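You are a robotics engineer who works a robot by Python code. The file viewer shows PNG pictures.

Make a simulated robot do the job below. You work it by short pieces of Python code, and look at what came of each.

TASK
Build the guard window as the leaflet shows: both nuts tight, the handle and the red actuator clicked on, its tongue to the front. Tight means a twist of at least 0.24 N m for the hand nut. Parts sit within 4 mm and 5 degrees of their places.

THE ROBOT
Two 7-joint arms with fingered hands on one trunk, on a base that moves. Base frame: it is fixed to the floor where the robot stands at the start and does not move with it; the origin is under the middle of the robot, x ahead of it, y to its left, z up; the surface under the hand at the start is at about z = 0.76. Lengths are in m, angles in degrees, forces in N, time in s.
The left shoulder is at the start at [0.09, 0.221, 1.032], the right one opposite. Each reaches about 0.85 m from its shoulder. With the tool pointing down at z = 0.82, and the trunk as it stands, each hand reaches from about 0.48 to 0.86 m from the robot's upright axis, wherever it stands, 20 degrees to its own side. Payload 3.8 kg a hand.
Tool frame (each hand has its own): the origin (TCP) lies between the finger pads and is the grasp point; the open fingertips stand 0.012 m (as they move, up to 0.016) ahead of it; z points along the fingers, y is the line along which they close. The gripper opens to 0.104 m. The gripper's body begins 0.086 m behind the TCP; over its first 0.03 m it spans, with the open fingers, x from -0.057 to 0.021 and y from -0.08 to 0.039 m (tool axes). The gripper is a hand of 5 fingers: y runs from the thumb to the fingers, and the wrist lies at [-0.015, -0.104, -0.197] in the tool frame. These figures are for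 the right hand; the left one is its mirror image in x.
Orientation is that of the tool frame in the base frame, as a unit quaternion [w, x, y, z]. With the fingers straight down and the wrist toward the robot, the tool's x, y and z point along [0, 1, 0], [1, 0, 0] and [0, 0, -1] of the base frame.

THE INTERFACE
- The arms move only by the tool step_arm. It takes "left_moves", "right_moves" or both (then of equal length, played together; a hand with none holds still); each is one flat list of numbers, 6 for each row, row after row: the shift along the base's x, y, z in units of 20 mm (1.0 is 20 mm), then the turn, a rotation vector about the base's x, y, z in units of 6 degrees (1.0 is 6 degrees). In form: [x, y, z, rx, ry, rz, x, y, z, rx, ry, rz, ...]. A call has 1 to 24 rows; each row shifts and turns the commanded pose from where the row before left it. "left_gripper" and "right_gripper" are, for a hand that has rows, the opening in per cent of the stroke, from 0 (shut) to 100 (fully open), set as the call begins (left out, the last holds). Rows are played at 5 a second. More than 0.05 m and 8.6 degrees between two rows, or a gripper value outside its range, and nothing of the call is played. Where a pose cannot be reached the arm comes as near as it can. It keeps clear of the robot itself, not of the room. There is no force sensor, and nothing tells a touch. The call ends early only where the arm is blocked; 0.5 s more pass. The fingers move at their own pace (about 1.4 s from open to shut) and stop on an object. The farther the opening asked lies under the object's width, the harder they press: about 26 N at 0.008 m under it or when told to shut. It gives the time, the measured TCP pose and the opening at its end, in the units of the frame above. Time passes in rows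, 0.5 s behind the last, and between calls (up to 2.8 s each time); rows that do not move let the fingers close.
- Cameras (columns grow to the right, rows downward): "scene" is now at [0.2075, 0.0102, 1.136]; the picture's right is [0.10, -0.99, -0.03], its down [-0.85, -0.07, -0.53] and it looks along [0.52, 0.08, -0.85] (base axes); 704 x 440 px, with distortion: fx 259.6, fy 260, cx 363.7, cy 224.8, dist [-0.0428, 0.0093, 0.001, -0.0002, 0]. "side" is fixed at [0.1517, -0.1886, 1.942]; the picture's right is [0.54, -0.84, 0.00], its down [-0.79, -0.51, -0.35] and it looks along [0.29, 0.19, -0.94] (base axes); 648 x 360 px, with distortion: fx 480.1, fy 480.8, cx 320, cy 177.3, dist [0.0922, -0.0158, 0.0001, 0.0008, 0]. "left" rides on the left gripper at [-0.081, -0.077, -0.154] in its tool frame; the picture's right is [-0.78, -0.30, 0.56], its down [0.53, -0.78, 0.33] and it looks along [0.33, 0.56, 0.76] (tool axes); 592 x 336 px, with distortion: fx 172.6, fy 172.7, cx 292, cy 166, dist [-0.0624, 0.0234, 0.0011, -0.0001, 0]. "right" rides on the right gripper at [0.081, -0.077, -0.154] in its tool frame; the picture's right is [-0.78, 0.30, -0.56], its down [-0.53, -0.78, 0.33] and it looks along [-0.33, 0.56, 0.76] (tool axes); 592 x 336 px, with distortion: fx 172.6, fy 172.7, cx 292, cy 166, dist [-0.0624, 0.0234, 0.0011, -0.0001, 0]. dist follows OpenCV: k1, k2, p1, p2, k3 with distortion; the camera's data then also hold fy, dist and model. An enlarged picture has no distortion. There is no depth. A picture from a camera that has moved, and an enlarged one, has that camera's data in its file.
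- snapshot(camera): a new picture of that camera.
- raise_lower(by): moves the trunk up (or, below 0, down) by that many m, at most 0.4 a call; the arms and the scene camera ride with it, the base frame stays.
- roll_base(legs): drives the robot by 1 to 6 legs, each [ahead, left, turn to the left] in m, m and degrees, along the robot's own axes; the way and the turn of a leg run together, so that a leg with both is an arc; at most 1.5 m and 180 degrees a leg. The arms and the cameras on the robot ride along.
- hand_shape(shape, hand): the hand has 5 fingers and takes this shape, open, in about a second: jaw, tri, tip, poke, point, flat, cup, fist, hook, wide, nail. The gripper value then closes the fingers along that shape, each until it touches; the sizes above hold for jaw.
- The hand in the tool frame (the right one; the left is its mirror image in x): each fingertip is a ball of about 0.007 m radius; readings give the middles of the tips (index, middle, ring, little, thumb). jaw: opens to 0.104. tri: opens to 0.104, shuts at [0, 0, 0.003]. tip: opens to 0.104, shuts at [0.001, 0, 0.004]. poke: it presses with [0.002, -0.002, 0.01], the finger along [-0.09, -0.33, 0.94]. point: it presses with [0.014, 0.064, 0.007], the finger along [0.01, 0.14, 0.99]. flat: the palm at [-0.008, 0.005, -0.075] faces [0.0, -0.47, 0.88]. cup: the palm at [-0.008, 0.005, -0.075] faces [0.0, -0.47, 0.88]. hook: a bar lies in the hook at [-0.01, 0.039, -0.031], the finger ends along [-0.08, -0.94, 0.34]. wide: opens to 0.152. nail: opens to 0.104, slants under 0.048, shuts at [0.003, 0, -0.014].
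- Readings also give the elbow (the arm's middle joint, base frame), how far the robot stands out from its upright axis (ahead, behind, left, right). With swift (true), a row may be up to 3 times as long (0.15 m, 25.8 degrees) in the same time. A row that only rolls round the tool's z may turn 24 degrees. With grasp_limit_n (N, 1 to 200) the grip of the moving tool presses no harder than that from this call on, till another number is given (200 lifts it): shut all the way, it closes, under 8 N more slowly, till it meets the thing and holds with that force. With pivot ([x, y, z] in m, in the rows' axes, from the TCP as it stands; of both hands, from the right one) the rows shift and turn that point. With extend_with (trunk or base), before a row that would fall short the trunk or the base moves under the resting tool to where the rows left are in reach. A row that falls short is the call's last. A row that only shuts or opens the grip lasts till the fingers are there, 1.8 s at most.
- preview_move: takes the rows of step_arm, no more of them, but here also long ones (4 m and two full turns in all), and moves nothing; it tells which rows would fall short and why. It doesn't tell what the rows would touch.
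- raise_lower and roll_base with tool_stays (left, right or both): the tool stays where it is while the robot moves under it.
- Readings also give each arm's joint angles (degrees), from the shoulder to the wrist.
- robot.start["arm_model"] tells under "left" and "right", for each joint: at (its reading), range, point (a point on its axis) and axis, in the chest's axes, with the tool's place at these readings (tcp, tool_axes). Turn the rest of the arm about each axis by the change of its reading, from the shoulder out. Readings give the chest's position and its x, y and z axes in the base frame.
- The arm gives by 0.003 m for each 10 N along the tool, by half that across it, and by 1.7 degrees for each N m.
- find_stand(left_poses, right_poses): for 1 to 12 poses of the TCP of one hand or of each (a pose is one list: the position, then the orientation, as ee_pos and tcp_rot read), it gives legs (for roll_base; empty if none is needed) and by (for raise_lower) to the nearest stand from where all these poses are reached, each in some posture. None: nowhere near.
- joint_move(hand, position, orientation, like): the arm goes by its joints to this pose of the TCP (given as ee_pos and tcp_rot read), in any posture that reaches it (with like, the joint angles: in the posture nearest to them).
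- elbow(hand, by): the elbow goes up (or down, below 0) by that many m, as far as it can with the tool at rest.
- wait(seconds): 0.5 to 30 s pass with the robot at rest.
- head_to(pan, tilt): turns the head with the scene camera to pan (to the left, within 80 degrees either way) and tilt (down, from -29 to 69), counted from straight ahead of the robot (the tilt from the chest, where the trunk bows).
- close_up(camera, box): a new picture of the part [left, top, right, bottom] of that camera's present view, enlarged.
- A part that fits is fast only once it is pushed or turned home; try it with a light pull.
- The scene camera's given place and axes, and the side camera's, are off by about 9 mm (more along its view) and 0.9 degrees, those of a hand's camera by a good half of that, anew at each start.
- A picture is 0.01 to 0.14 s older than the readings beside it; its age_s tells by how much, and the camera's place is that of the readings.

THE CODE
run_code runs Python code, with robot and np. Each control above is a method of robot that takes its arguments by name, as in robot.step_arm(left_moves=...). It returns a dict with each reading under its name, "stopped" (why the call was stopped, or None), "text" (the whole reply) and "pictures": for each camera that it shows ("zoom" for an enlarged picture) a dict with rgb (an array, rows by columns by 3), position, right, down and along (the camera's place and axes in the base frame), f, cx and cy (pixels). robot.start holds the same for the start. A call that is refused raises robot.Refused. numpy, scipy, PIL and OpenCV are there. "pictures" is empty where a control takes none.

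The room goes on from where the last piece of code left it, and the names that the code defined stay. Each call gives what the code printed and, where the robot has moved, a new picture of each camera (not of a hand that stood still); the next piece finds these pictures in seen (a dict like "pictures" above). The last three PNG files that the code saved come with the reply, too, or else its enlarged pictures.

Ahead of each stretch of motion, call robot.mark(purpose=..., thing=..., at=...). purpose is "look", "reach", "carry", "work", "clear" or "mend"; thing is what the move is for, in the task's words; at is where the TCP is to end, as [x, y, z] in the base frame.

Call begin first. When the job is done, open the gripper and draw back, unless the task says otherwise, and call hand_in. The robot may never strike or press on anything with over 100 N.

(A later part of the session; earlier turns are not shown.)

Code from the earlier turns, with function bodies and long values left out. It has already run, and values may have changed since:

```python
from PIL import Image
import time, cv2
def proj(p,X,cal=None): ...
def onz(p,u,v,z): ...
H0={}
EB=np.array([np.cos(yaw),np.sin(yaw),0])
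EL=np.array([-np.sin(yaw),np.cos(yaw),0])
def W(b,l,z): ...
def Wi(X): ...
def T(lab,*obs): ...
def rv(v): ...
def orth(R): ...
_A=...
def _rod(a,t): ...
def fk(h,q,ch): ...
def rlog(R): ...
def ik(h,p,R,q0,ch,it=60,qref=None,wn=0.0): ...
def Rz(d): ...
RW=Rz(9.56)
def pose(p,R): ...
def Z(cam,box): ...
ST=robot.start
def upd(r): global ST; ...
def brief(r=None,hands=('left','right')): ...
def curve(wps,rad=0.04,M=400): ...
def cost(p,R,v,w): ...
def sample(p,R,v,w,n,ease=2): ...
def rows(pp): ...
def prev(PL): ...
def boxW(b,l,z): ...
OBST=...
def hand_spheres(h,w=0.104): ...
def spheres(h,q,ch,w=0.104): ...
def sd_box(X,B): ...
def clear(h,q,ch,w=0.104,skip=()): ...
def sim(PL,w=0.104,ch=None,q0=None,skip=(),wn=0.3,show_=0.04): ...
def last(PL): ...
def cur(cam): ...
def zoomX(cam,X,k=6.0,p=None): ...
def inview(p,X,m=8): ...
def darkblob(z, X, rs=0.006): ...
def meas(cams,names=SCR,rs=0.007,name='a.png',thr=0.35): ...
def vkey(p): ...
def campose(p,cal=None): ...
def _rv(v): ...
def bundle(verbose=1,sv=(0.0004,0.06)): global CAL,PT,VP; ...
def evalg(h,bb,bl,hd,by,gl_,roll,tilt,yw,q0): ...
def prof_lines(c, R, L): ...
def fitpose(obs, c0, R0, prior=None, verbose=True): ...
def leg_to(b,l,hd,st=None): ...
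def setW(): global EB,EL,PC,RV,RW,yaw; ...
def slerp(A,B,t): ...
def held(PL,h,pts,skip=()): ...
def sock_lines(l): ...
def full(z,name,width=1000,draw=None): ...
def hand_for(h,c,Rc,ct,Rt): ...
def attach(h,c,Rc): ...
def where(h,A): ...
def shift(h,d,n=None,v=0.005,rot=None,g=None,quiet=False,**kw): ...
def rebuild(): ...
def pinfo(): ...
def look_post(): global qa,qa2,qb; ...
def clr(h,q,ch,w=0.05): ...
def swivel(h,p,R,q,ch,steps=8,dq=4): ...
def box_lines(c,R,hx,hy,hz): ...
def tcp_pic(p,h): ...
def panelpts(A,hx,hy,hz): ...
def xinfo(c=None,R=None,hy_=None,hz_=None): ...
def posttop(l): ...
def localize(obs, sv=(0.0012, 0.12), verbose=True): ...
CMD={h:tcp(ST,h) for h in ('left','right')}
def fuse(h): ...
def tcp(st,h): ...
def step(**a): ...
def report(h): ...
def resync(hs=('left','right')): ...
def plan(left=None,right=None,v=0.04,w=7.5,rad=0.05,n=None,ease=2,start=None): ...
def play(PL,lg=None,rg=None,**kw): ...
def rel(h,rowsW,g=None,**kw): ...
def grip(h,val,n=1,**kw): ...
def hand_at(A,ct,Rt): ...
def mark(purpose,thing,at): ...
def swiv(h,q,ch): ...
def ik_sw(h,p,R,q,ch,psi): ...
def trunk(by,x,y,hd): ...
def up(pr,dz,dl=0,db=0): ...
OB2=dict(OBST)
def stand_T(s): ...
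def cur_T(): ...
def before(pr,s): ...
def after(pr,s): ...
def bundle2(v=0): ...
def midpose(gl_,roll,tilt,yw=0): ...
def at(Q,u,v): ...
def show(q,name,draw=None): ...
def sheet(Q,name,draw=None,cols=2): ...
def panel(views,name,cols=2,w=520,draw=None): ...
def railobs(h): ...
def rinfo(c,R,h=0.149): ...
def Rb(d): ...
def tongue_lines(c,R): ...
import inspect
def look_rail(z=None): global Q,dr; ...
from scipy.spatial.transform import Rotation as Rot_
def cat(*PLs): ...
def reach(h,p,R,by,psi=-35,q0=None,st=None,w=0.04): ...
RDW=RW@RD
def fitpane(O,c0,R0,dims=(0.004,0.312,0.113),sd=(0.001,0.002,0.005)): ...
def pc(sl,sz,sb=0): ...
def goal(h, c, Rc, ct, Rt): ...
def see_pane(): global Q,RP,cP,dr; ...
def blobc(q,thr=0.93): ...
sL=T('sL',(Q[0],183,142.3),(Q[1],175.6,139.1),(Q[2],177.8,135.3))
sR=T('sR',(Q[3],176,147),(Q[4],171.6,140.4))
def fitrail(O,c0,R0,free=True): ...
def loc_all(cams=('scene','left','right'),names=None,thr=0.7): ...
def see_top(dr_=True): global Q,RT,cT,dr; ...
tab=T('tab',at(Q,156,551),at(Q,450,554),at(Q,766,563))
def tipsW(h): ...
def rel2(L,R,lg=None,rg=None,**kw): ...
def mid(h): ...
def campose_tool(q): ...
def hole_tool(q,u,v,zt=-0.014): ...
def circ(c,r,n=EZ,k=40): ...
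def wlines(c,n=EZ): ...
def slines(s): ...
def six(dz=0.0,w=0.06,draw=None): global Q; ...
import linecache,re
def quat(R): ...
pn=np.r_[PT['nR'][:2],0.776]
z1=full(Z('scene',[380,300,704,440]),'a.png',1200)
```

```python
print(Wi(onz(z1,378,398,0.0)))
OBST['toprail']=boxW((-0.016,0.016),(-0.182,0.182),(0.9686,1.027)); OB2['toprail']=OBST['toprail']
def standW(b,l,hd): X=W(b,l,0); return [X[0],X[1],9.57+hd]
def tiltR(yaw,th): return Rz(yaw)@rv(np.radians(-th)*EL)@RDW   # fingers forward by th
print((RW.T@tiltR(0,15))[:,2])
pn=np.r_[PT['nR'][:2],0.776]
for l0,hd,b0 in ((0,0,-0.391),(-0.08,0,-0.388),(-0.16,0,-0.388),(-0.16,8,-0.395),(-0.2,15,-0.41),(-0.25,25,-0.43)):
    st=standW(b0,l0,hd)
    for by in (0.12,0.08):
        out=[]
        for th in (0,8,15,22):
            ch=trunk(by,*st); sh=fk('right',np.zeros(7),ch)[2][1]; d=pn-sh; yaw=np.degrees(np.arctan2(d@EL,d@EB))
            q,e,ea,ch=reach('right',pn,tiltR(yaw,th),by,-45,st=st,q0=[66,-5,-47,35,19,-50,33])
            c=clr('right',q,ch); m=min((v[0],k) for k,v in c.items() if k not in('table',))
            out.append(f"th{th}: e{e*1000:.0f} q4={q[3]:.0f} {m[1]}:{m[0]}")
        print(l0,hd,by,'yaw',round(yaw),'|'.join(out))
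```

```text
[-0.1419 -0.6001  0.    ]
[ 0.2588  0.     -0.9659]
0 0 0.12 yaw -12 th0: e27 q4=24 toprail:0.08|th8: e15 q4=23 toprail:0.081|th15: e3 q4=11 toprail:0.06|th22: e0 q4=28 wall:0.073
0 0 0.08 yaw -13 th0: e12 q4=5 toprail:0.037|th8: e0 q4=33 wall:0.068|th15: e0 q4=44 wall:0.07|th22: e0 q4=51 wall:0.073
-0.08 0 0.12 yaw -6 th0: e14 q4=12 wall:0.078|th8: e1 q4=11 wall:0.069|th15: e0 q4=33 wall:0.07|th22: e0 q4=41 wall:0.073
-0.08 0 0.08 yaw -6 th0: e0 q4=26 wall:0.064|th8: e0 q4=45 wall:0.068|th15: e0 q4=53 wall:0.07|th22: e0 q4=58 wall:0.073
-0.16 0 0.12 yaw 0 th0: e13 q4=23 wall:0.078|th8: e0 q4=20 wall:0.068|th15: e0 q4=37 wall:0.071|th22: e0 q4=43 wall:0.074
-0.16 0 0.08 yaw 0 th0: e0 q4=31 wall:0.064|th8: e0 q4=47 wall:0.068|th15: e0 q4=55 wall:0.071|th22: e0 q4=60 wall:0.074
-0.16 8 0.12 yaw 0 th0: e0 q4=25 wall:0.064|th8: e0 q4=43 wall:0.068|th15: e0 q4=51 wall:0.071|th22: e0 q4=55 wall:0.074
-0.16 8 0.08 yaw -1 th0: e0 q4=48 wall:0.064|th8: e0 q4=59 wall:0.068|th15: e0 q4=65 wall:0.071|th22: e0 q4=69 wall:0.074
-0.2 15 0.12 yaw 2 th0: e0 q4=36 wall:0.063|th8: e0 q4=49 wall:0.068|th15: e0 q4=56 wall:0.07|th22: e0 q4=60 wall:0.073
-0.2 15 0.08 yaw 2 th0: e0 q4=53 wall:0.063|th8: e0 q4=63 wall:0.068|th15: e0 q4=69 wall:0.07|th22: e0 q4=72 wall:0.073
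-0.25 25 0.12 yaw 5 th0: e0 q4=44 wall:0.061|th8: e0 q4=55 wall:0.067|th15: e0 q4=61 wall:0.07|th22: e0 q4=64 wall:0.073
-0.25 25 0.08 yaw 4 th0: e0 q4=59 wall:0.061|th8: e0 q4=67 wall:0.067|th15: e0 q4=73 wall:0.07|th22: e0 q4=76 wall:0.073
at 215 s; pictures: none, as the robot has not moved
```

```python
def bestik(h,p,R,ch,seeds=None):
    rg=_A[h][5]; best=None; rng=np.random.default_rng(0)
    S=seeds or [[30,22,-60,100,8,-74,64],[66,-5,-47,35,19,-50,33],[20,70,-30,90,60,-60,-40],[40,80,-60,100,-40,-80,140],[40,60,-20,90,30,-80,-120],[90,60,-90,70,60,-90,0],[30,30,0,90,-40,-70,-60]]
    for s in S:
        q,e,ea=ik(h,p,R,s,ch,it=70,wn=0.5)
        if e<0.001 and ea<0.3:
            m=np.minimum(q-rg[:,0],rg[:,1]-q).min()
            if best is None or m>best[0]: best=(m,q)
    return best
for nm,st in (('A',standW(-0.391,0,0)),('B',standW(-0.395,-0.16,8))):
    ch=trunk(0.30,*st)
    for h,s in (('left',sL),('right',sR)):
        o=[]
        for yaw in (range(90,-241,-30) if h=='left' else range(240,-91,-30)):
            b=bestik(h,np.r_[s[:2],1.028],Rz(yaw)@RDW,ch); o.append(f"{yaw}:{'-' if b is None else int(b[0])}")
        print(nm,h,' '.join(o))
    o=[]
    for yaw in range(-120,241,30):
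        b=bestik('right',np.r_[tab[:2],1.015],Rz(yaw)@RDW,ch); o.append(f"{yaw}:{'-' if b is None else int(b[0])}")
    print(nm,'tab',' '.join(o))
    for by in (0.12,0.10):
      ch=trunk(by,*st)
      for th in (0,15,30):
        o=[]
        for yaw in (-90,-45,0,45,90):
            b=bestik('right',W(0.312,-0.237,0.778),rv(np.radians(-th)*EL)@Rz(yaw)@RDW,ch)
            o.append(f"{yaw}:"+('-' if b is None else f"{int(b[0])}/{clr('right',b[1],ch)['toprail'][0]}"))
        print(nm,'act',by,th,' '.join(o))
```

```text
A left 90:4 60:9 30:15 0:11 -30:15 -60:25 -90:37 -120:38 -150:22 -180:7 -210:5 -240:-
A right 240:- 210:5 180:7 150:22 120:38 90:37 60:25 30:15 0:11 -30:15 -60:8 -90:4
A tab -120:1 -90:3 -60:7 -30:16 0:16 30:17 60:25 90:37 120:42 150:25 180:7 210:5 240:1
A act 0.12 0 -90:- -45:32/0.039 0:46/0.099 45:- 90:-
A act 0.12 15 -90:- -45:47/0.047 0:59/0.096 45:41/0.109 90:-
A act 0.12 30 -90:29/-0.01 -45:51/0.039 0:61/0.09 45:54/0.141 90:8/0.049
A act 0.1 0 -90:- -45:42/0.054 0:54/0.107 45:16/0.026 90:-
A act 0.1 15 -90:18/-0.037 -45:48/0.055 0:62/0.101 45:50/0.142 90:-
A act 0.1 30 -90:32/0.004 -45:50/0.046 0:64/0.094 45:61/0.143 90:32/0.056
B left 90:7 60:20 30:21 0:22 -30:31 -60:44 -90:42 -120:23 -150:11 -180:4 -210:- -240:4
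B right 240:5 210:6 180:15 150:29 120:47 90:34 60:23 30:17 0:19 -30:11 -60:5 -90:-
B tab -120:3 -90:- -60:3 -30:9 0:24 30:25 60:29 90:40 120:49 150:30 180:16 210:4 240:3
B act 0.12 0 -90:- -45:26/0.076 0:47/0.142 45:36/0.167 90:-
B act 0.12 15 -90:- -45:37/0.08 0:53/0.115 45:56/0.142 90:-
B act 0.12 30 -90:20/0.035 -45:40/0.065 0:54/0.108 45:60/0.143 90:47/0.193
B act 0.1 0 -90:- -45:32/0.095 0:50/0.147 45:46/0.167 90:-
B act 0.1 15 -90:- -45:37/0.086 0:56/0.115 45:59/0.142 90:26/0.121
B act 0.1 30 -90:22/0.057 -45:38/0.069 0:57/0.108 45:64/0.143 90:54/0.193
at 215 s; pictures: none, as the robot has not moved
```

```python
print({k:(v['rgb'].shape) for k,v in H0.items()})
def LF(u,v):
    # leaflet plane point: u along l (m), v along the slope (m)
    a=W(0.083,u,0.765); b=W(0.232,u,1.024); return a+(b-a)*v/np.linalg.norm(b-a)
def rectify(p,u0,u1,v0,v1,s=4500):
    U,V=np.meshgrid(np.linspace(u1,u0,int((u1-u0)*s)),np.linspace(v1,v0,int((v1-v0)*s)))
    a=W(0.083,0,0.765); d=W(0.232,0,1.024)-a; d/=np.linalg.norm(d)
    X=a+U[...,None]*EL+V[...,None]*d
    uv=proj(p,X.reshape(-1,3)).reshape(*U.shape,2).astype(np.float32)
    return cv2.remap(p['rgb'],uv[...,0],uv[...,1],cv2.INTER_CUBIC)
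Image.fromarray(rectify(H0['scene'],0.11,0.55,0.0,0.19,s=3200)).save('a.png')
```

```text
{'scene': (2073, 4407, 3), 'side': (1987, 3339, 3), 'right': (2065, 2312, 3), 'left': (2065, 2377, 3)}
at 215 s; pictures: a.png
```

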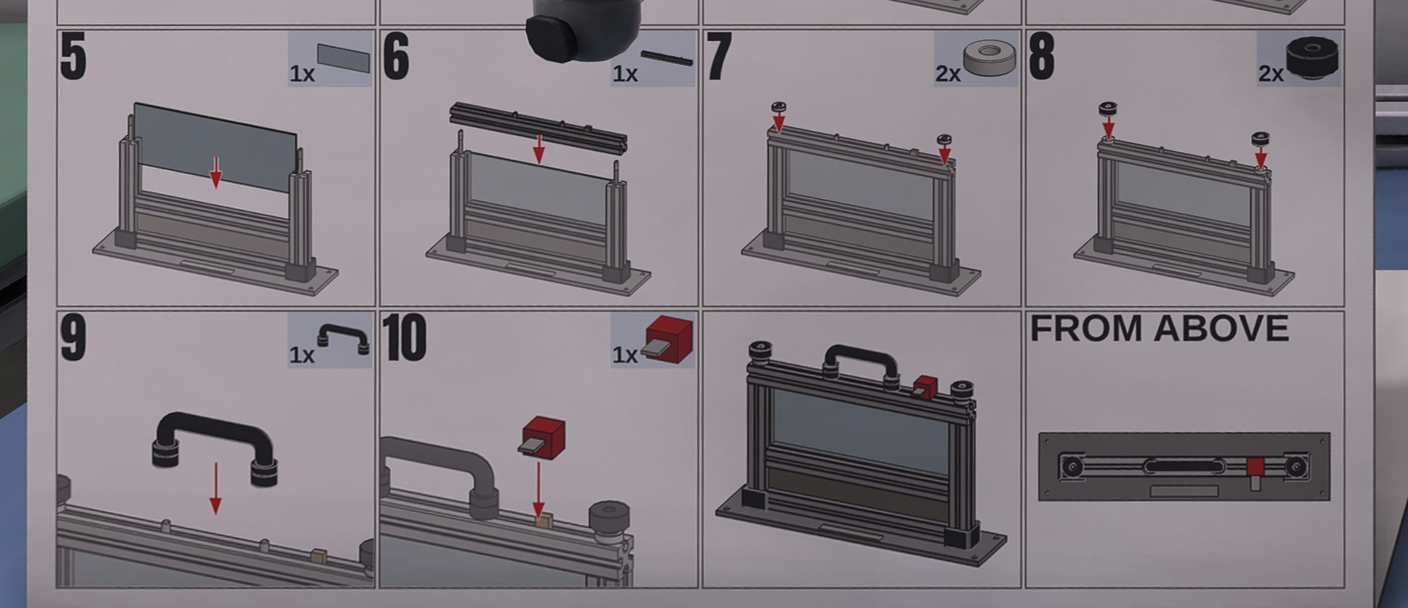

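```python
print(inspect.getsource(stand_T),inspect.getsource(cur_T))
SB=(-0.398,-0.16,8)
aL=(np.r_[PT['nL'][:2],1.04],RDW); aR=(W(0.27,-0.379,1.04),RDW)
bL=before(aL,SB); bR=before(aR,SB); print(Wi(bL[0]),Wi(bR[0]))
CMD['left']=(CMD['left'][0]+RW@[0.001,0.0005,0.0015],CMD['left'][1])
PL=plan(left=[up(CMD['left'],0.05),bL],right=[up(CMD['right'],0.05),bR],v=0.04,rad=0.03)
o=sim(PL,w=0.05,wn=0,show_=0.03); r=prev(PL)
for h in PL: print(np.array([Wi(p) for p in PL[h][0]]).round(3)[:6])
st=standW(*SB); ch=trunk(0.105,*st)
for h,p in (('left',np.r_[PT['nL'][:2],0.776]),('right',pn)):
    q,e,ea=ik(h,p,RDW,o[h],ch); print(h,q.round(0),e,{k:v for k,v in clr(h,q,ch).items() if v[0]<0.08})
```

```text
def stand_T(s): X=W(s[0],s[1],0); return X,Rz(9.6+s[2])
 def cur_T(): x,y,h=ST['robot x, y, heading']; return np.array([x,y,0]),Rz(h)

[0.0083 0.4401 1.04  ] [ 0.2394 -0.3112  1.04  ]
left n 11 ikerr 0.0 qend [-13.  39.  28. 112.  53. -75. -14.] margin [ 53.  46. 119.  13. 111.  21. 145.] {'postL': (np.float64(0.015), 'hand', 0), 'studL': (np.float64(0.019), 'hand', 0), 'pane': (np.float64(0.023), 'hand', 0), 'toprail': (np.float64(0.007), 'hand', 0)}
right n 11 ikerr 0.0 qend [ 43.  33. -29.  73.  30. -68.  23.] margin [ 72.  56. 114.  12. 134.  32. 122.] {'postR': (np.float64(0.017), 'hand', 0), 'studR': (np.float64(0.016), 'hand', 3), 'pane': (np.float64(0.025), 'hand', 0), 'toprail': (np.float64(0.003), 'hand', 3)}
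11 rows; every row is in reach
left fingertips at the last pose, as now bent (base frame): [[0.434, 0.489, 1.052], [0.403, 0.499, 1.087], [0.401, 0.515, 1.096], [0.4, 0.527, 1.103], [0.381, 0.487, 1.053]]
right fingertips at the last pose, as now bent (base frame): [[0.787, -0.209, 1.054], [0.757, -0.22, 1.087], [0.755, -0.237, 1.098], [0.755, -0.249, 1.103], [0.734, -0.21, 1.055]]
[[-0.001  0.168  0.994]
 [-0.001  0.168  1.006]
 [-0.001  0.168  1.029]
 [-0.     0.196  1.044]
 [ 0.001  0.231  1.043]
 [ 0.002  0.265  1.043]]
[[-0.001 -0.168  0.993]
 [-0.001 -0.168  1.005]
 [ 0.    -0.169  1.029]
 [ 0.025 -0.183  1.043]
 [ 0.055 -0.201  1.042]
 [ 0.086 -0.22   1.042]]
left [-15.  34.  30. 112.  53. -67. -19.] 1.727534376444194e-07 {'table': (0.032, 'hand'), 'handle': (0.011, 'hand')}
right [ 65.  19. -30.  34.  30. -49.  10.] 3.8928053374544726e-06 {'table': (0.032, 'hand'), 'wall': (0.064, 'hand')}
at 215 s; pictures: scene, side
```

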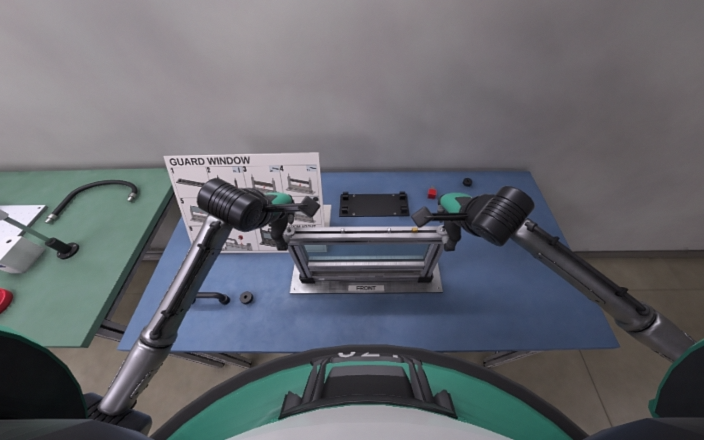

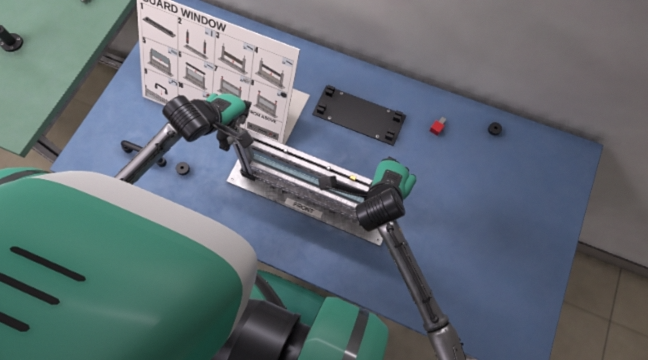

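```python
mark('reach','hand nuts',pn)
play(PL)
r=upd(robot.hand_shape(shape='tri',hand='right')); r=upd(robot.hand_shape(shape='tri',hand='left'))
lg=leg_to(*SB); print(lg)
r=upd(robot.roll_base(legs=[lg])); brief(); print(Wi(np.r_[ST['robot x, y, heading'][:2],0]))
resync(); report('left'); report('right')
obs=meas(['scene','left','right'],name='b.png')
```

```text
left t 218.2 TCP W [   8.7  438.8 1039.1] meas-cmd mm [ 0.4 -1.3 -0.9] deg [-0.14  0.01  0.21] w 0.0363 q [-12, 38, 28, 112, 52, -76, -14] elbW [-0.402  0.412  1.135] chest z 1.3558
right t 218.2 TCP W [ 238.1 -309.3 1039.4] meas-cmd mm [-1.3  2.  -0.6] deg [ 0.36 -0.13  0.07] w 0.0379 q [43, 33, -28, 74, 30, -68, 23] elbW [-0.187 -0.367  1.189] chest z 1.3558
[-0.017997563538670727, -0.15897815549978755, 8.100000000000001]
t 222.0 stopped None base [0.1105, -0.1691, 17.7] chest [0.0814, -0.1738, 1.3573] pitch 0.2
left [0.3519, 0.3745, 1.0368] [0.001, 0.642, 0.767, -0.001] w 0.1038 q [-12.5, 38.2, 27.8, 112.2, 52.2, -75.8, -13.7] elb [-0.0279, 0.2202, 1.1353]
right [0.801, -0.2681, 1.0405] [-0.001, 0.644, 0.765, 0.001] w 0.097 q [42.8, 32.8, -28.3, 73.6, 29.9, -68.0, 22.9] elb [0.4141, -0.4566, 1.1883]
[-0.3951 -0.16    0.    ]
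left t 222.0 TCP W [ -65.2  334.6 1037.1] meas-cmd mm [0. 0. 0.] deg [0. 0. 0.] w 0.1038 q [-12, 38, 28, 112, 52, -76, -14] elbW [-0.467  0.247  1.135] chest z 1.3573
right t 222.0 TCP W [ 269.5 -374.9 1040. ] meas-cmd mm [0. 0. 0.] deg [0. 0. 0.] w 0.097 q [43, 33, -28, 74, 30, -68, 23] elbW [-0.144 -0.494  1.188] chest z 1.3573
0 scene pFL 1.2 [-0.2  0.2] | 1 scene pBL 0.47 [9.1 0.8] | 2 scene pFR 1.19 [0.6 0.3] | 3 scene pBR 1.2 [ 0.5 -0. ] | 4 scene rFL 0.86 [ 0.3 -0.2] | 5 scene rFR 0.87 [ 0.3 -0.3] | 6 scene rBL 0.88 [0.3 0.1] | 7 scene rBR 0.9 [ 0.3 -0.3] | 8 left pFL 1.19 [-0.  -1.1] | 9 left pBL 1.14 [ 0.  -1.2] | 10 left rFL 0.91 [-0.1 -1.2] | 11 left rFR 0.97 [-0.2 -1.6] | 12 left rBL 0.78 [ 0.  -1.2] | 13 left rBR 0.86 [-0.2 -1.7] | 14 right rFR 1.33 [-1.9 -3.2] | 15 right rBR 1.26 [-1.8 -2.8] |
at 225 s; pictures: scene, right, left, side, b.png
```

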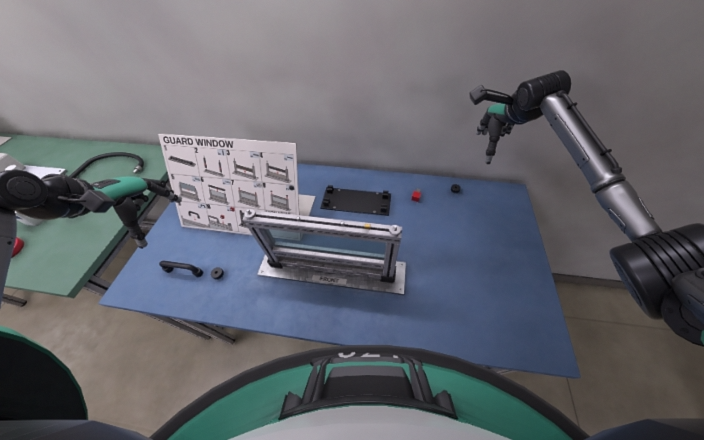

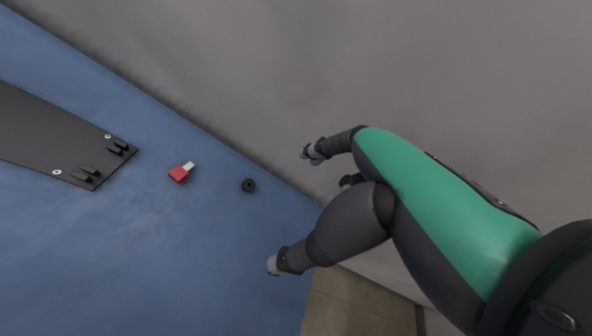

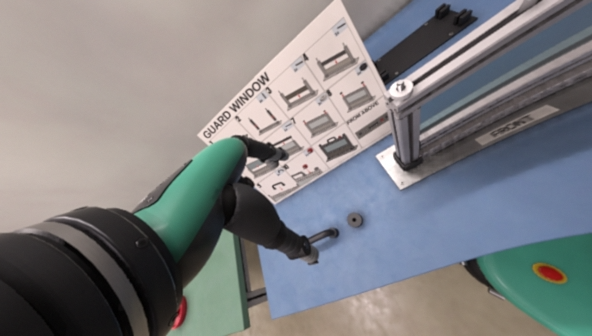

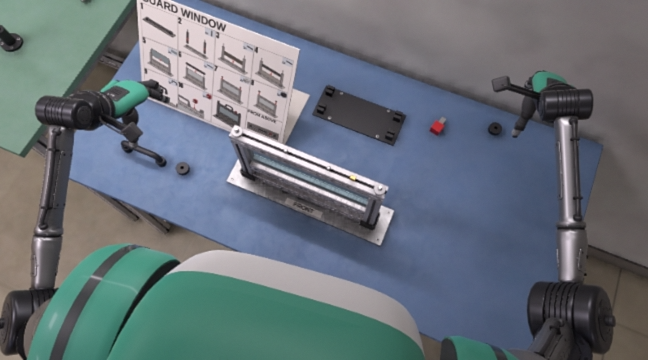

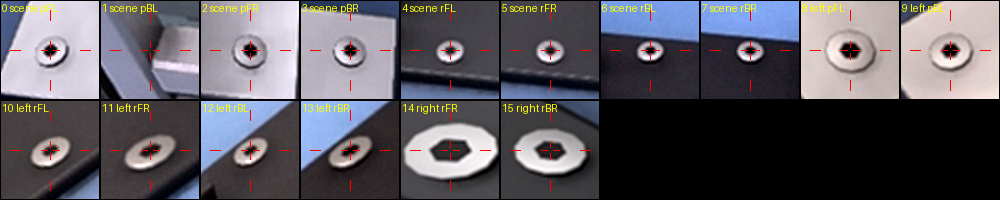

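```python
loc_all()
act=W(0.312,-0.237,0.775); hd_=W(-0.068,0.445,0.79)
Q=panel([('scene',sL,0.035),('side',sL,0.035),('left',sL,0.035),('scene',sR,0.035),('side',sR,0.035),('right',PT['nR']-[0,0,0.008],0.05),('scene',PT['nR']-[0,0,0.008],0.05),('scene',PT['nL']-[0,0,0.008],0.05),('left',PT['nL']-[0,0,0.008],0.05)],'a.png',cols=3,w=380)
Qa=panel([('right',act+0.008*EB,0.07),('scene',act+0.008*EB,0.07),('side',act+0.008*EB,0.07),('left',act+0.008*EB,0.07)],'b.png') if inview(cur('left'),act) else panel([('right',act+0.008*EB,0.07),('scene',act+0.008*EB,0.07),('side',act+0.008*EB,0.07)],'b.png')
Qh=panel([('scene',hd_,0.16),('side',hd_,0.16),('left',hd_,0.16)],'c.png')
```

```text
0 scene pFL 1.19 [0.3 0.3] | 1 scene pFR 1.21 [0.1 0.1] | 2 scene pBR 1.18 [-0.  -0.1] | 3 scene rFL 0.82 [0.2 0.2] | 4 scene rFR 0.81 [0.2 0.2] | 5 scene rBL 0.9 [0.2 0.4] | 6 scene rBR 0.87 [0.1 0. ] | 7 left pFL 1.2 [-0.1 -1.2] | 8 left pBL 1.17 [ 0. -1.] | 9 left rFL 0.91 [ 0.1 -1.4] | 10 left rFR 0.98 [ 0.1 -1.7] | 11 left rBL 0.77 [ 0.1 -1.3] | 12 left rBR 0.86 [ 0.1 -1.7] | 13 right rFR 1.33 [-1.7 -3.1] | 14 right rBR 1.27 [-1.9 -2.9] | 
scene shift W mm [-0.1 -0.1  0.1] rot W [ 0.02 -0.   -0.  ] res [ 0.  -0.1  0.1 -0.1  0.2  0.2 -0.1 -0.  -0.1 -0.  -0.1 -0.2 -0.1  0.2]
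left shift W mm [-0.1  0.1 -0.1] rot W [0.02 0.03 0.  ] res [ 0.1  0.1 -0.1 -0.2 -0.1  0.1  0.1 -0.1 -0.2  0.   0.1  0.1]
right shift W mm [-0.3 -0.5  0. ] rot W [-0.04  0.04 -0.04] res [-0.2 -0.   0.3  0.1]
at 235 s; pictures: a.png, b.png, c.png
```

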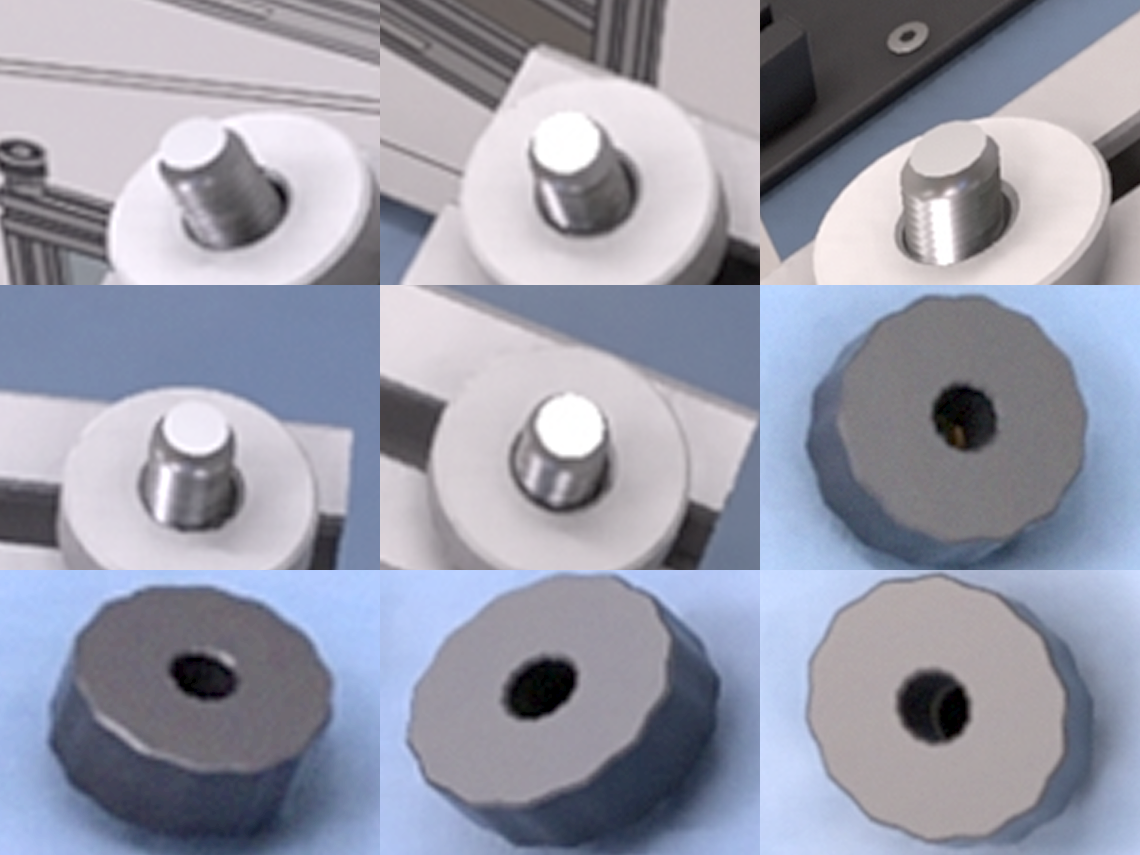

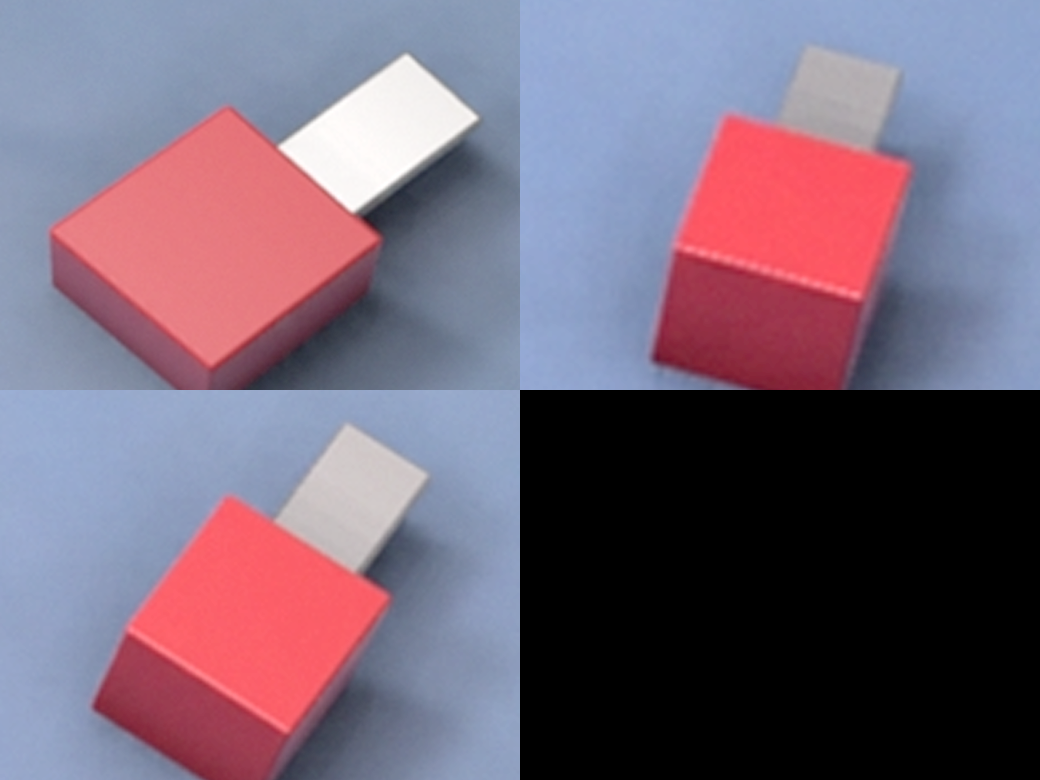

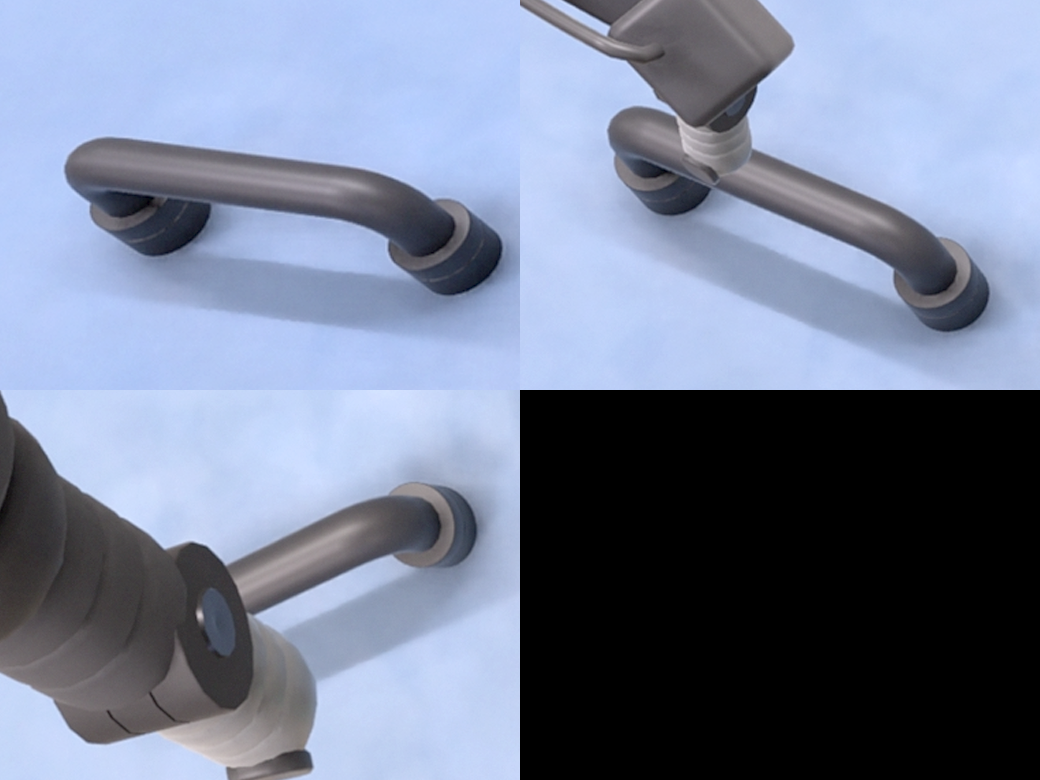

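```python
sL=T('sL',at(Q,192,146),at(Q,566,142),at(Q,948,149)); sR=T('sR',at(Q,194,427),at(Q,571,425))
nR=T('nR',at(Q,965,417),at(Q,203,676)); nL=T('nL',at(Q,540,688),at(Q,933,707))
A=[T('act',at(Qa,*a),at(Qa,*b),at(Qa,*c)) for a,b,c in [((229,105),(724,114),(229,495)),((382,239),(912,162),(392,597)),((211,369),(861,298),(288,732)),((51,232),(675,246),(126,629))]]
Tg=[T('tongue',at(Qa,*a),at(Qa,*b),at(Qa,*c)) for a,b,c in [((406,53),(807,45),(347,422)),((480,118),(904,69),(430,475))]]
T('bottomFL',at(Qa,53,286),at(Qa,650,361),at(Qa,92,708))
cA=np.mean(A,0); dA=(A[0]+A[1]-A[2]-A[3]); print('act centre',Wi(cA),'yaw',np.degrees(np.arctan2(dA@EL,dA@EB)),np.linalg.norm(dA)/2,np.linalg.norm(A[0]+A[3]-A[1]-A[2])/2)
dT=np.mean(Tg,0)-cA; print('tongue yaw',np.degrees(np.arctan2(dT@EL,dT@EB)),dT)
fR=T('collarR',at(Qh,429,238),at(Qh,933,275),at(Qh,420,525)); fL=T('collarL',at(Qh,128,197),at(Qh,654,162))
nl_=[circ(nL,0.016),circ(nL-[0,0,0.014],0.016),circ(nR,0.016),circ(nR-[0,0,0.014],0.016)]
sheet(Q,'a.png',nl_,3)
```

```text
sL [0.446  0.2176 1.0156] W [   0.0213  165.4481 1015.5782] [0.2, 0.27, 0.11]
sR [ 0.5006 -0.1081  1.0161] W [  -0.3017 -164.7903 1016.1226] [0.19, 0.19]
nR [ 0.8994 -0.2583  0.7788] W [ 368.0037 -379.2153  778.7902] [0.04, 0.04]
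nL [0.3544 0.3714 0.7787] W [-64.706  332.3303 778.7287] [0.1, 0.1]
act [ 0.8332 -0.1165  0.7831] W [ 326.2801 -228.3597  783.0649] [0.15, 0.2, 0.26]
act [ 0.831  -0.1421  0.7841] W [ 319.8347 -253.207   784.1389] [0.12, 0.15, 0.21]
act [ 0.8056 -0.14    0.7839] W [ 295.1718 -246.9678  783.9259] [0.26, 0.19, 0.37]
act [ 0.8076 -0.1149  0.7836] W [ 301.3466 -222.4788  783.5528] [0.34, 0.09, 0.36]
tongue [ 0.8552 -0.1244  0.7767] W [ 346.6362 -239.7921  776.7376] [0.24, 0.2, 0.42]
tongue [ 0.8539 -0.1376  0.7774] W [ 343.2254 -252.6498  777.4069] [0.15, 0.24, 0.25]
bottomFL [ 0.8075 -0.115   0.7605] W [ 301.1641 -222.5619  760.5295] [0.29, 0.3, 0.36]
act centre [ 0.3107 -0.2378  0.7837] yaw -13.732433623880127 0.02552831701278402 0.025472710374693976
tongue yaw -13.877984481730872 [ 0.0352 -0.0027 -0.0066]
collarR [0.3387 0.4303 0.7804] W [-70.384  393.0164 780.3868] [0.57, 0.25, 0.35]
collarL [0.3203 0.5238 0.7867] W [-73.0264 488.3492 786.7386] [0.06, 0.06]
at 235 s; pictures: a.png
```

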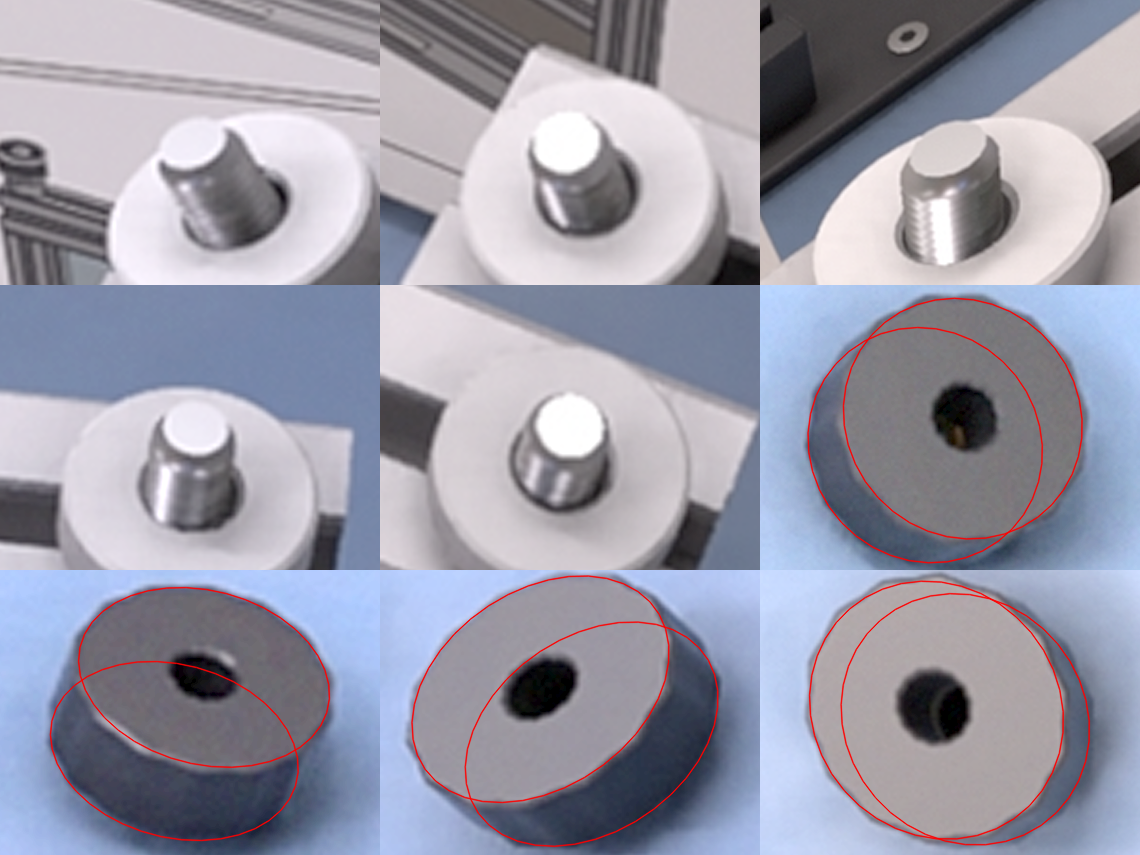

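```python
r=upd(robot.raise_lower(by=-0.182)); brief(); resync()
loc_all(); resync(); report('left'); report('right')
NT=np.array([0,-0.0025,0.0038])   # knob centre in the tool frame
gl=(nL-[0,0,0.007]-RDW@NT,RDW); gr=(nR-[0,0,0.007]-RDW@NT,RDW)
PL=plan(left=[up(gl,0.04),gl],right=[up(gr,0.05,db=-0.01),gr],v=0.025,rad=0.03,ease=3)
o=sim(PL,w=0.05,wn=0,show_=0.05); r=prev(PL)
```

```text
t 239.4 stopped None base [0.1104, -0.1692, 17.6] chest [0.1122, -0.1677, 1.1717] pitch 6.8
left [0.3538, 0.37, 0.8584] [0.0, 0.643, 0.766, -0.001] w 0.1038 q [-15.7, 39.8, 33.9, 118.0, 56.6, -74.1, -12.3] elb [-0.0348, 0.2249, 0.9625]
right [0.8005, -0.2715, 0.8594] [-0.002, 0.644, 0.765, 0.001] w 0.097 q [40.3, 30.2, -16.7, 84.5, 24.2, -74.8, 19.9] elb [0.4204, -0.4483, 0.9688]
0 scene pFL 1.25 [0.2 0.3] | 1 scene pBL 1.03 [-3.8  3.6] | 2 scene pFR 1.33 [-0.2  0.1] | 3 scene pBR 1.28 [-0.1  0.2] | 4 scene rFR 0.73 [10.3  0.7] | 5 scene rBL 0.9 [-0.1  0.5] | 6 scene rBR 0.92 [-0.2  0.2] | 7 left pFL 1.27 [0.9 1.9] | 8 left pBL 1.21 [1.  1.4] | 9 right rBR 1.13 [ 2.2 -5. ] | 
scene shift W mm [0. 0. 0.] rot W [ 0.01 -0.01 -0.  ] res [-0.  -0.   0.4 -0.2  0.2 -0.3  0.2 -0.8  0.3 -0.3]
left shift W mm [ 0.3 -0.1  0.2] rot W [-0.   -0.01  0.02] res [ 0.1 -0.1 -0.1  0.1]
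left t 239.4 TCP W [-63.8 331.3 856.6] meas-cmd mm [0. 0. 0.] deg [0. 0. 0.] w 0.1038 q [-16, 40, 34, 118, 57, -74, -12] elbW [-0.473  0.253  0.962] chest z 1.1717
right t 239.4 TCP W [ 269.1 -376.   858.8] meas-cmd mm [0. 0. 0.] deg [0. 0. 0.] w 0.097 q [40, 30, -17, 84, 24, -75, 20] elbW [-0.136 -0.487  0.969] chest z 1.1717
left n 9 ikerr 0.0 qend [-16.  36.  26. 110.  52. -63. -18.] margin [ 50.  59. 114.  26. 108.  41. 154.] {'table': (np.float64(0.002), 'hand', 9), 'handle': (np.float64(0.014), 'hand', 9)}
right n 9 ikerr 0.0 qend [ 67.  14. -22.  22.  24. -44.   4.] margin [103.  37. 125.  20. 140.  40. 152.] {'table': (np.float64(0.002), 'hand', 9), 'wall': (np.float64(0.033), 'hand', 9)}
9 rows; every row is in reach
left fingertips at the last pose, as now bent (base frame): [[0.414, 0.374, 0.773], [0.411, 0.391, 0.772], [0.343, 0.396, 0.831], [0.34, 0.407, 0.838], [0.296, 0.363, 0.774]]
right fingertips at the last pose, as now bent (base frame): [[0.957, -0.239, 0.771], [0.962, -0.256, 0.77], [0.899, -0.283, 0.829], [0.9, -0.294, 0.836], [0.844, -0.267, 0.773]]
at 243 s; pictures: scene, right, left, side, 1666_zoom.png, 1667_zoom.png, 1669_zoom.png
```

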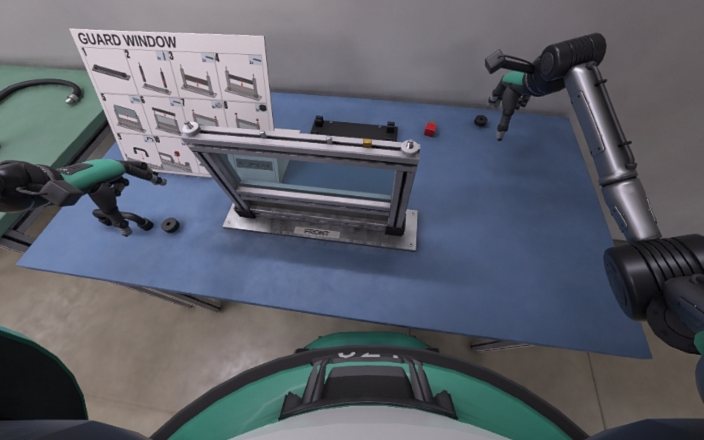

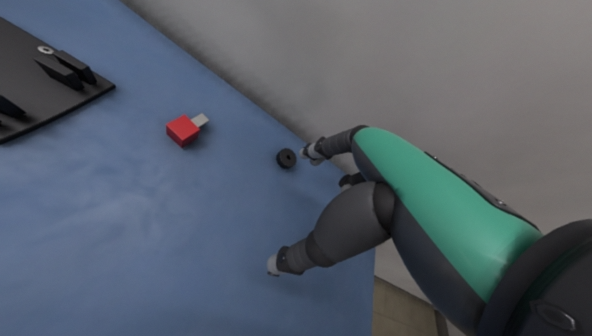

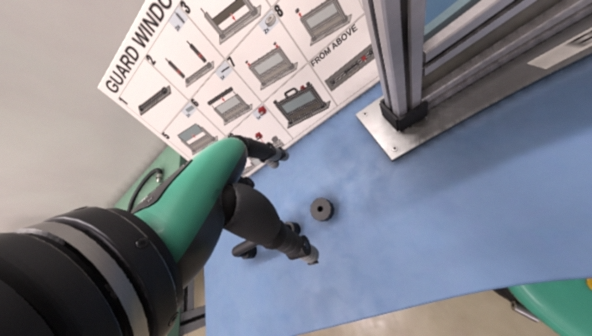

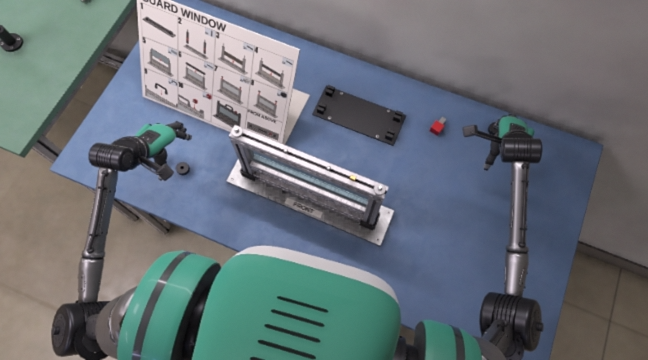

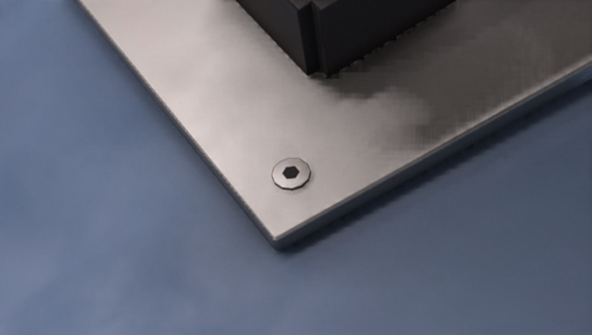

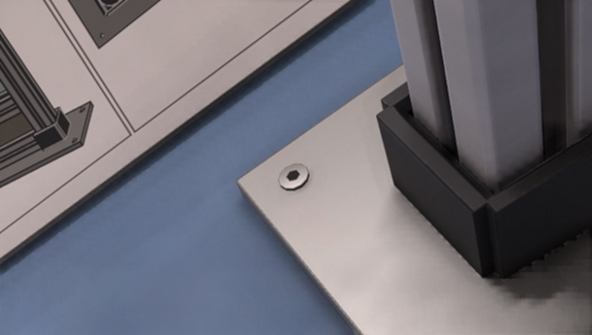

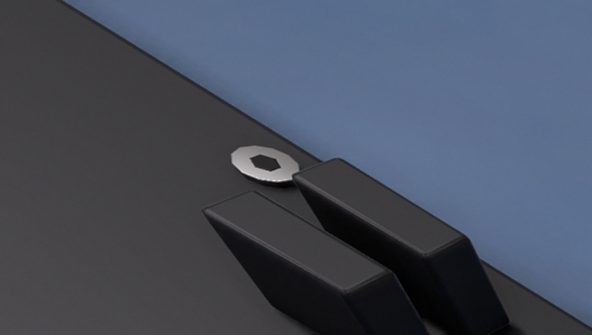

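```python
play(PL,lg=46,rg=46)
for h in ('left','right'): print(h,tipsW(h)[[0,1,4]].round(1))
Q=panel([('left',nL,0.08),('right',nR,0.08),('scene',nL,0.08),('scene',nR,0.08)],'a.png')
print(hole_tool(Q[0],*proj(Q[0],nL),zt=-0.003),hole_tool(Q[1],*proj(Q[1],nR),zt=-0.003))
```

```text
left t 247.1 TCP W [-63.1 333.2 775.8] meas-cmd mm [-0.8  0.8  0.3] deg [ 0.28 -0.22 -0.22] w 0.0476 q [-17, 35, 27, 110, 52, -63, -19] elbW [-0.48   0.235  0.946] chest z 1.1722
right t 247.1 TCP W [ 370.7 -379.6  775.2] meas-cmd mm [ 0.2 -0.4 -0.4] deg [0.26 0.1  0.28] w 0.0471 q [67, 15, -21, 23, 24, -45, 3] elbW [-0.054 -0.397  1.05 ] chest z 1.1722
left [[-32.5 323.8 771.9]
 [-31.8 342.4 771.9]
 [-95.4 333.3 772. ]]
right [[ 400.4 -371.   771.3]
 [ 401.6 -388.7  770.9]
 [ 338.6 -379.5  772.2]]
[-0.0003 -0.0027 -0.003 ] [ 0.0003 -0.0021 -0.003 ]
at 247 s; pictures: scene, right, left, side, a.png
```

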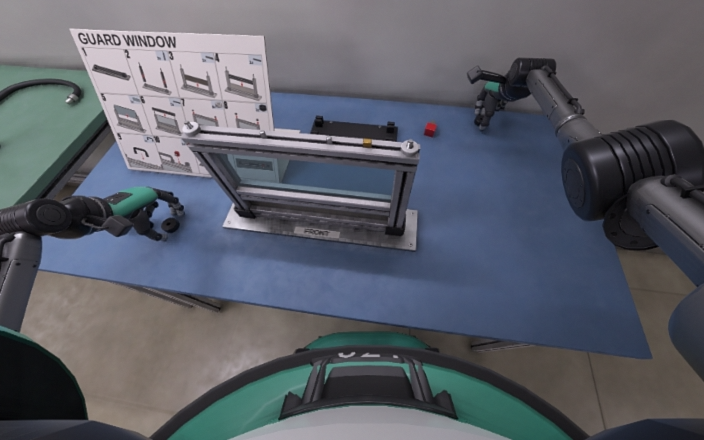

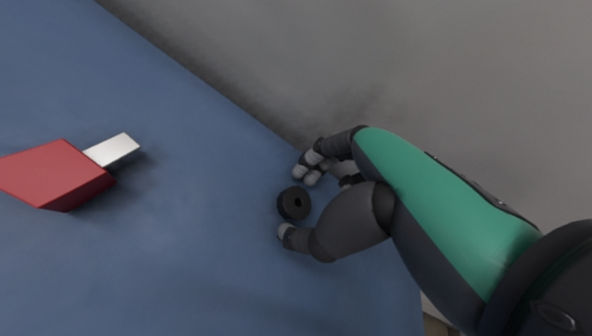

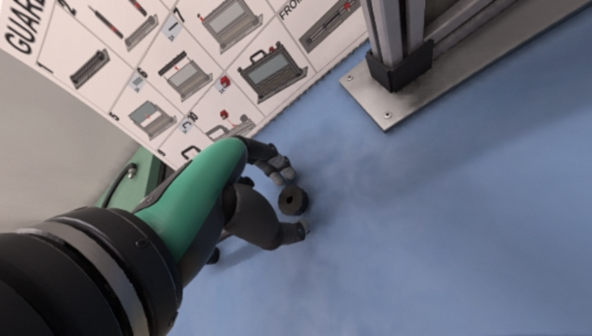

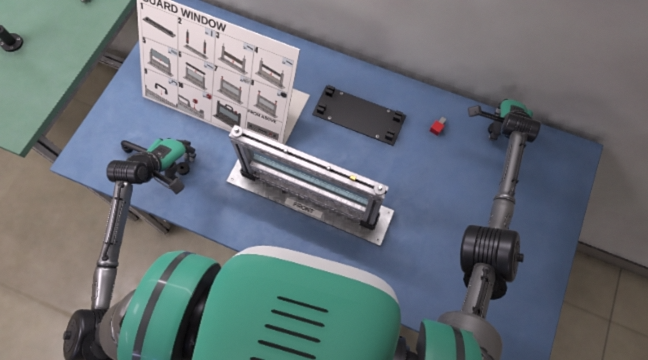

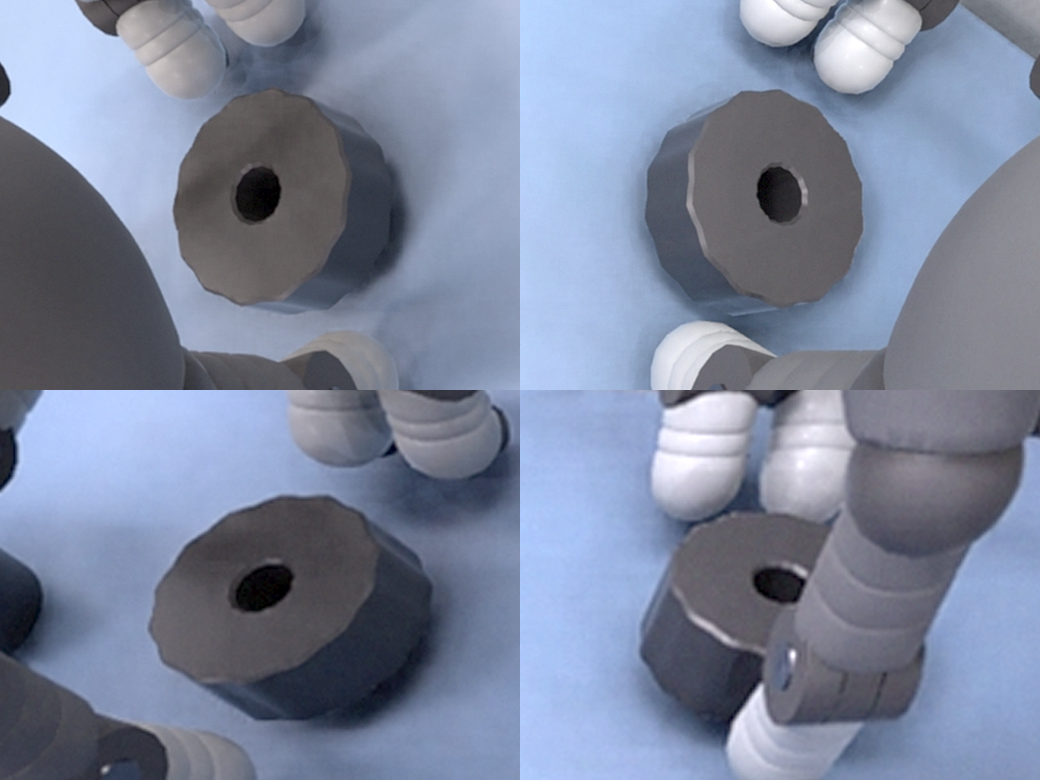

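```python
rel2([[0,0,0]],[[0,0,0]],lg=0,rg=0,grasp_limit_n=14)
for h in ('left','right'): print(h,np.array(ST[h+'_fingertips'])[[0,1,4]])
mark('carry','hand nuts',sR+[0,0,0.012])
PL=plan(left=[up(CMD['left'],0.03),(W(-0.055,0.315,0.865),RDW)],right=[up(CMD['right'],0.03,db=-0.003),(W(0.22,-0.34,0.865),RDW)],v=0.03,rad=0.02)
sim(PL,w=0.03,wn=0,show_=0.05)
play(PL)
for h in ('left','right'): print(h,np.array(ST[h+'_fingertips'])[[0,1,4]])
def knob(h): p,R=tcp(ST,h); return p+R@NT
Q=panel([('left',knob('left'),0.07),('right',knob('right'),0.07),('scene',knob('left'),0.07),('scene',knob('right'),0.07)],'a.png')
```

```text
left t 248.9 TCP W [-62.6 333.2 775.4] meas-cmd mm [-0.4  0.9 -0.1] deg [ 0.28 -0.22 -0.23] w 0.0248 q [-17, 35, 27, 110, 52, -63, -19] elbW [-0.477  0.235  0.942] chest z 1.1722
right t 248.9 TCP W [ 370.5 -379.4  774.9] meas-cmd mm [ 0.  -0.2 -0.7] deg [0.26 0.12 0.27] w 0.0267 q [67, 15, -21, 23, 24, -45, 3] elbW [-0.054 -0.397  1.05 ] chest z 1.1722
left [[-0.0095  0.018   0.0043]
 [ 0.0089  0.0187  0.0043]
 [-0.0004 -0.021   0.0033]]
right [[ 0.009   0.0204  0.0037]
 [-0.0081  0.0193  0.0035]
 [ 0.0004 -0.0206  0.0029]]
left n 9 ikerr 0.0 qend [-14.  40.  31. 120.  55. -75.  -9.] margin [ 50.  59. 116.  24. 109.  40. 153.] {'table': (np.float64(0.002), 'hand', 0), 'handle': (np.float64(0.004), 'hand', 0)}
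right n 9 ikerr 0.0 qend [ 33.  30. -17.  99.  21. -81.  27.] margin [ 99.  38. 126.  22. 141.  34. 145.] {'table': (np.float64(0.002), 'hand', 0), 'wall': (np.float64(0.038), 'hand', 0)}
left t 251.2 TCP W [-55.8 315.4 866.3] meas-cmd mm [-0.8  0.4  1.3] deg [ 0.29 -0.21 -0.21] w 0.0248 q [-14, 40, 32, 120, 55, -75, -9] elbW [-0.464  0.259  0.963] chest z 1.1722
right t 251.2 TCP W [ 220.2 -339.8  862.5] meas-cmd mm [ 0.2  0.2 -2.5] deg [ 0.07 -0.07  0.09] w 0.0262 q [33, 30, -16, 99, 20, -81, 26] elbW [-0.163 -0.487  0.949] chest z 1.1722
left [[-0.0095  0.018   0.0043]
 [ 0.0089  0.0187  0.0043]
 [-0.0004 -0.021   0.0033]]
right [[ 0.009   0.0204  0.0037]
 [-0.0081  0.0193  0.0035]
 [ 0.0004 -0.0206  0.0029]]
at 251 s; pictures: scene, right, left, side, a.png
```

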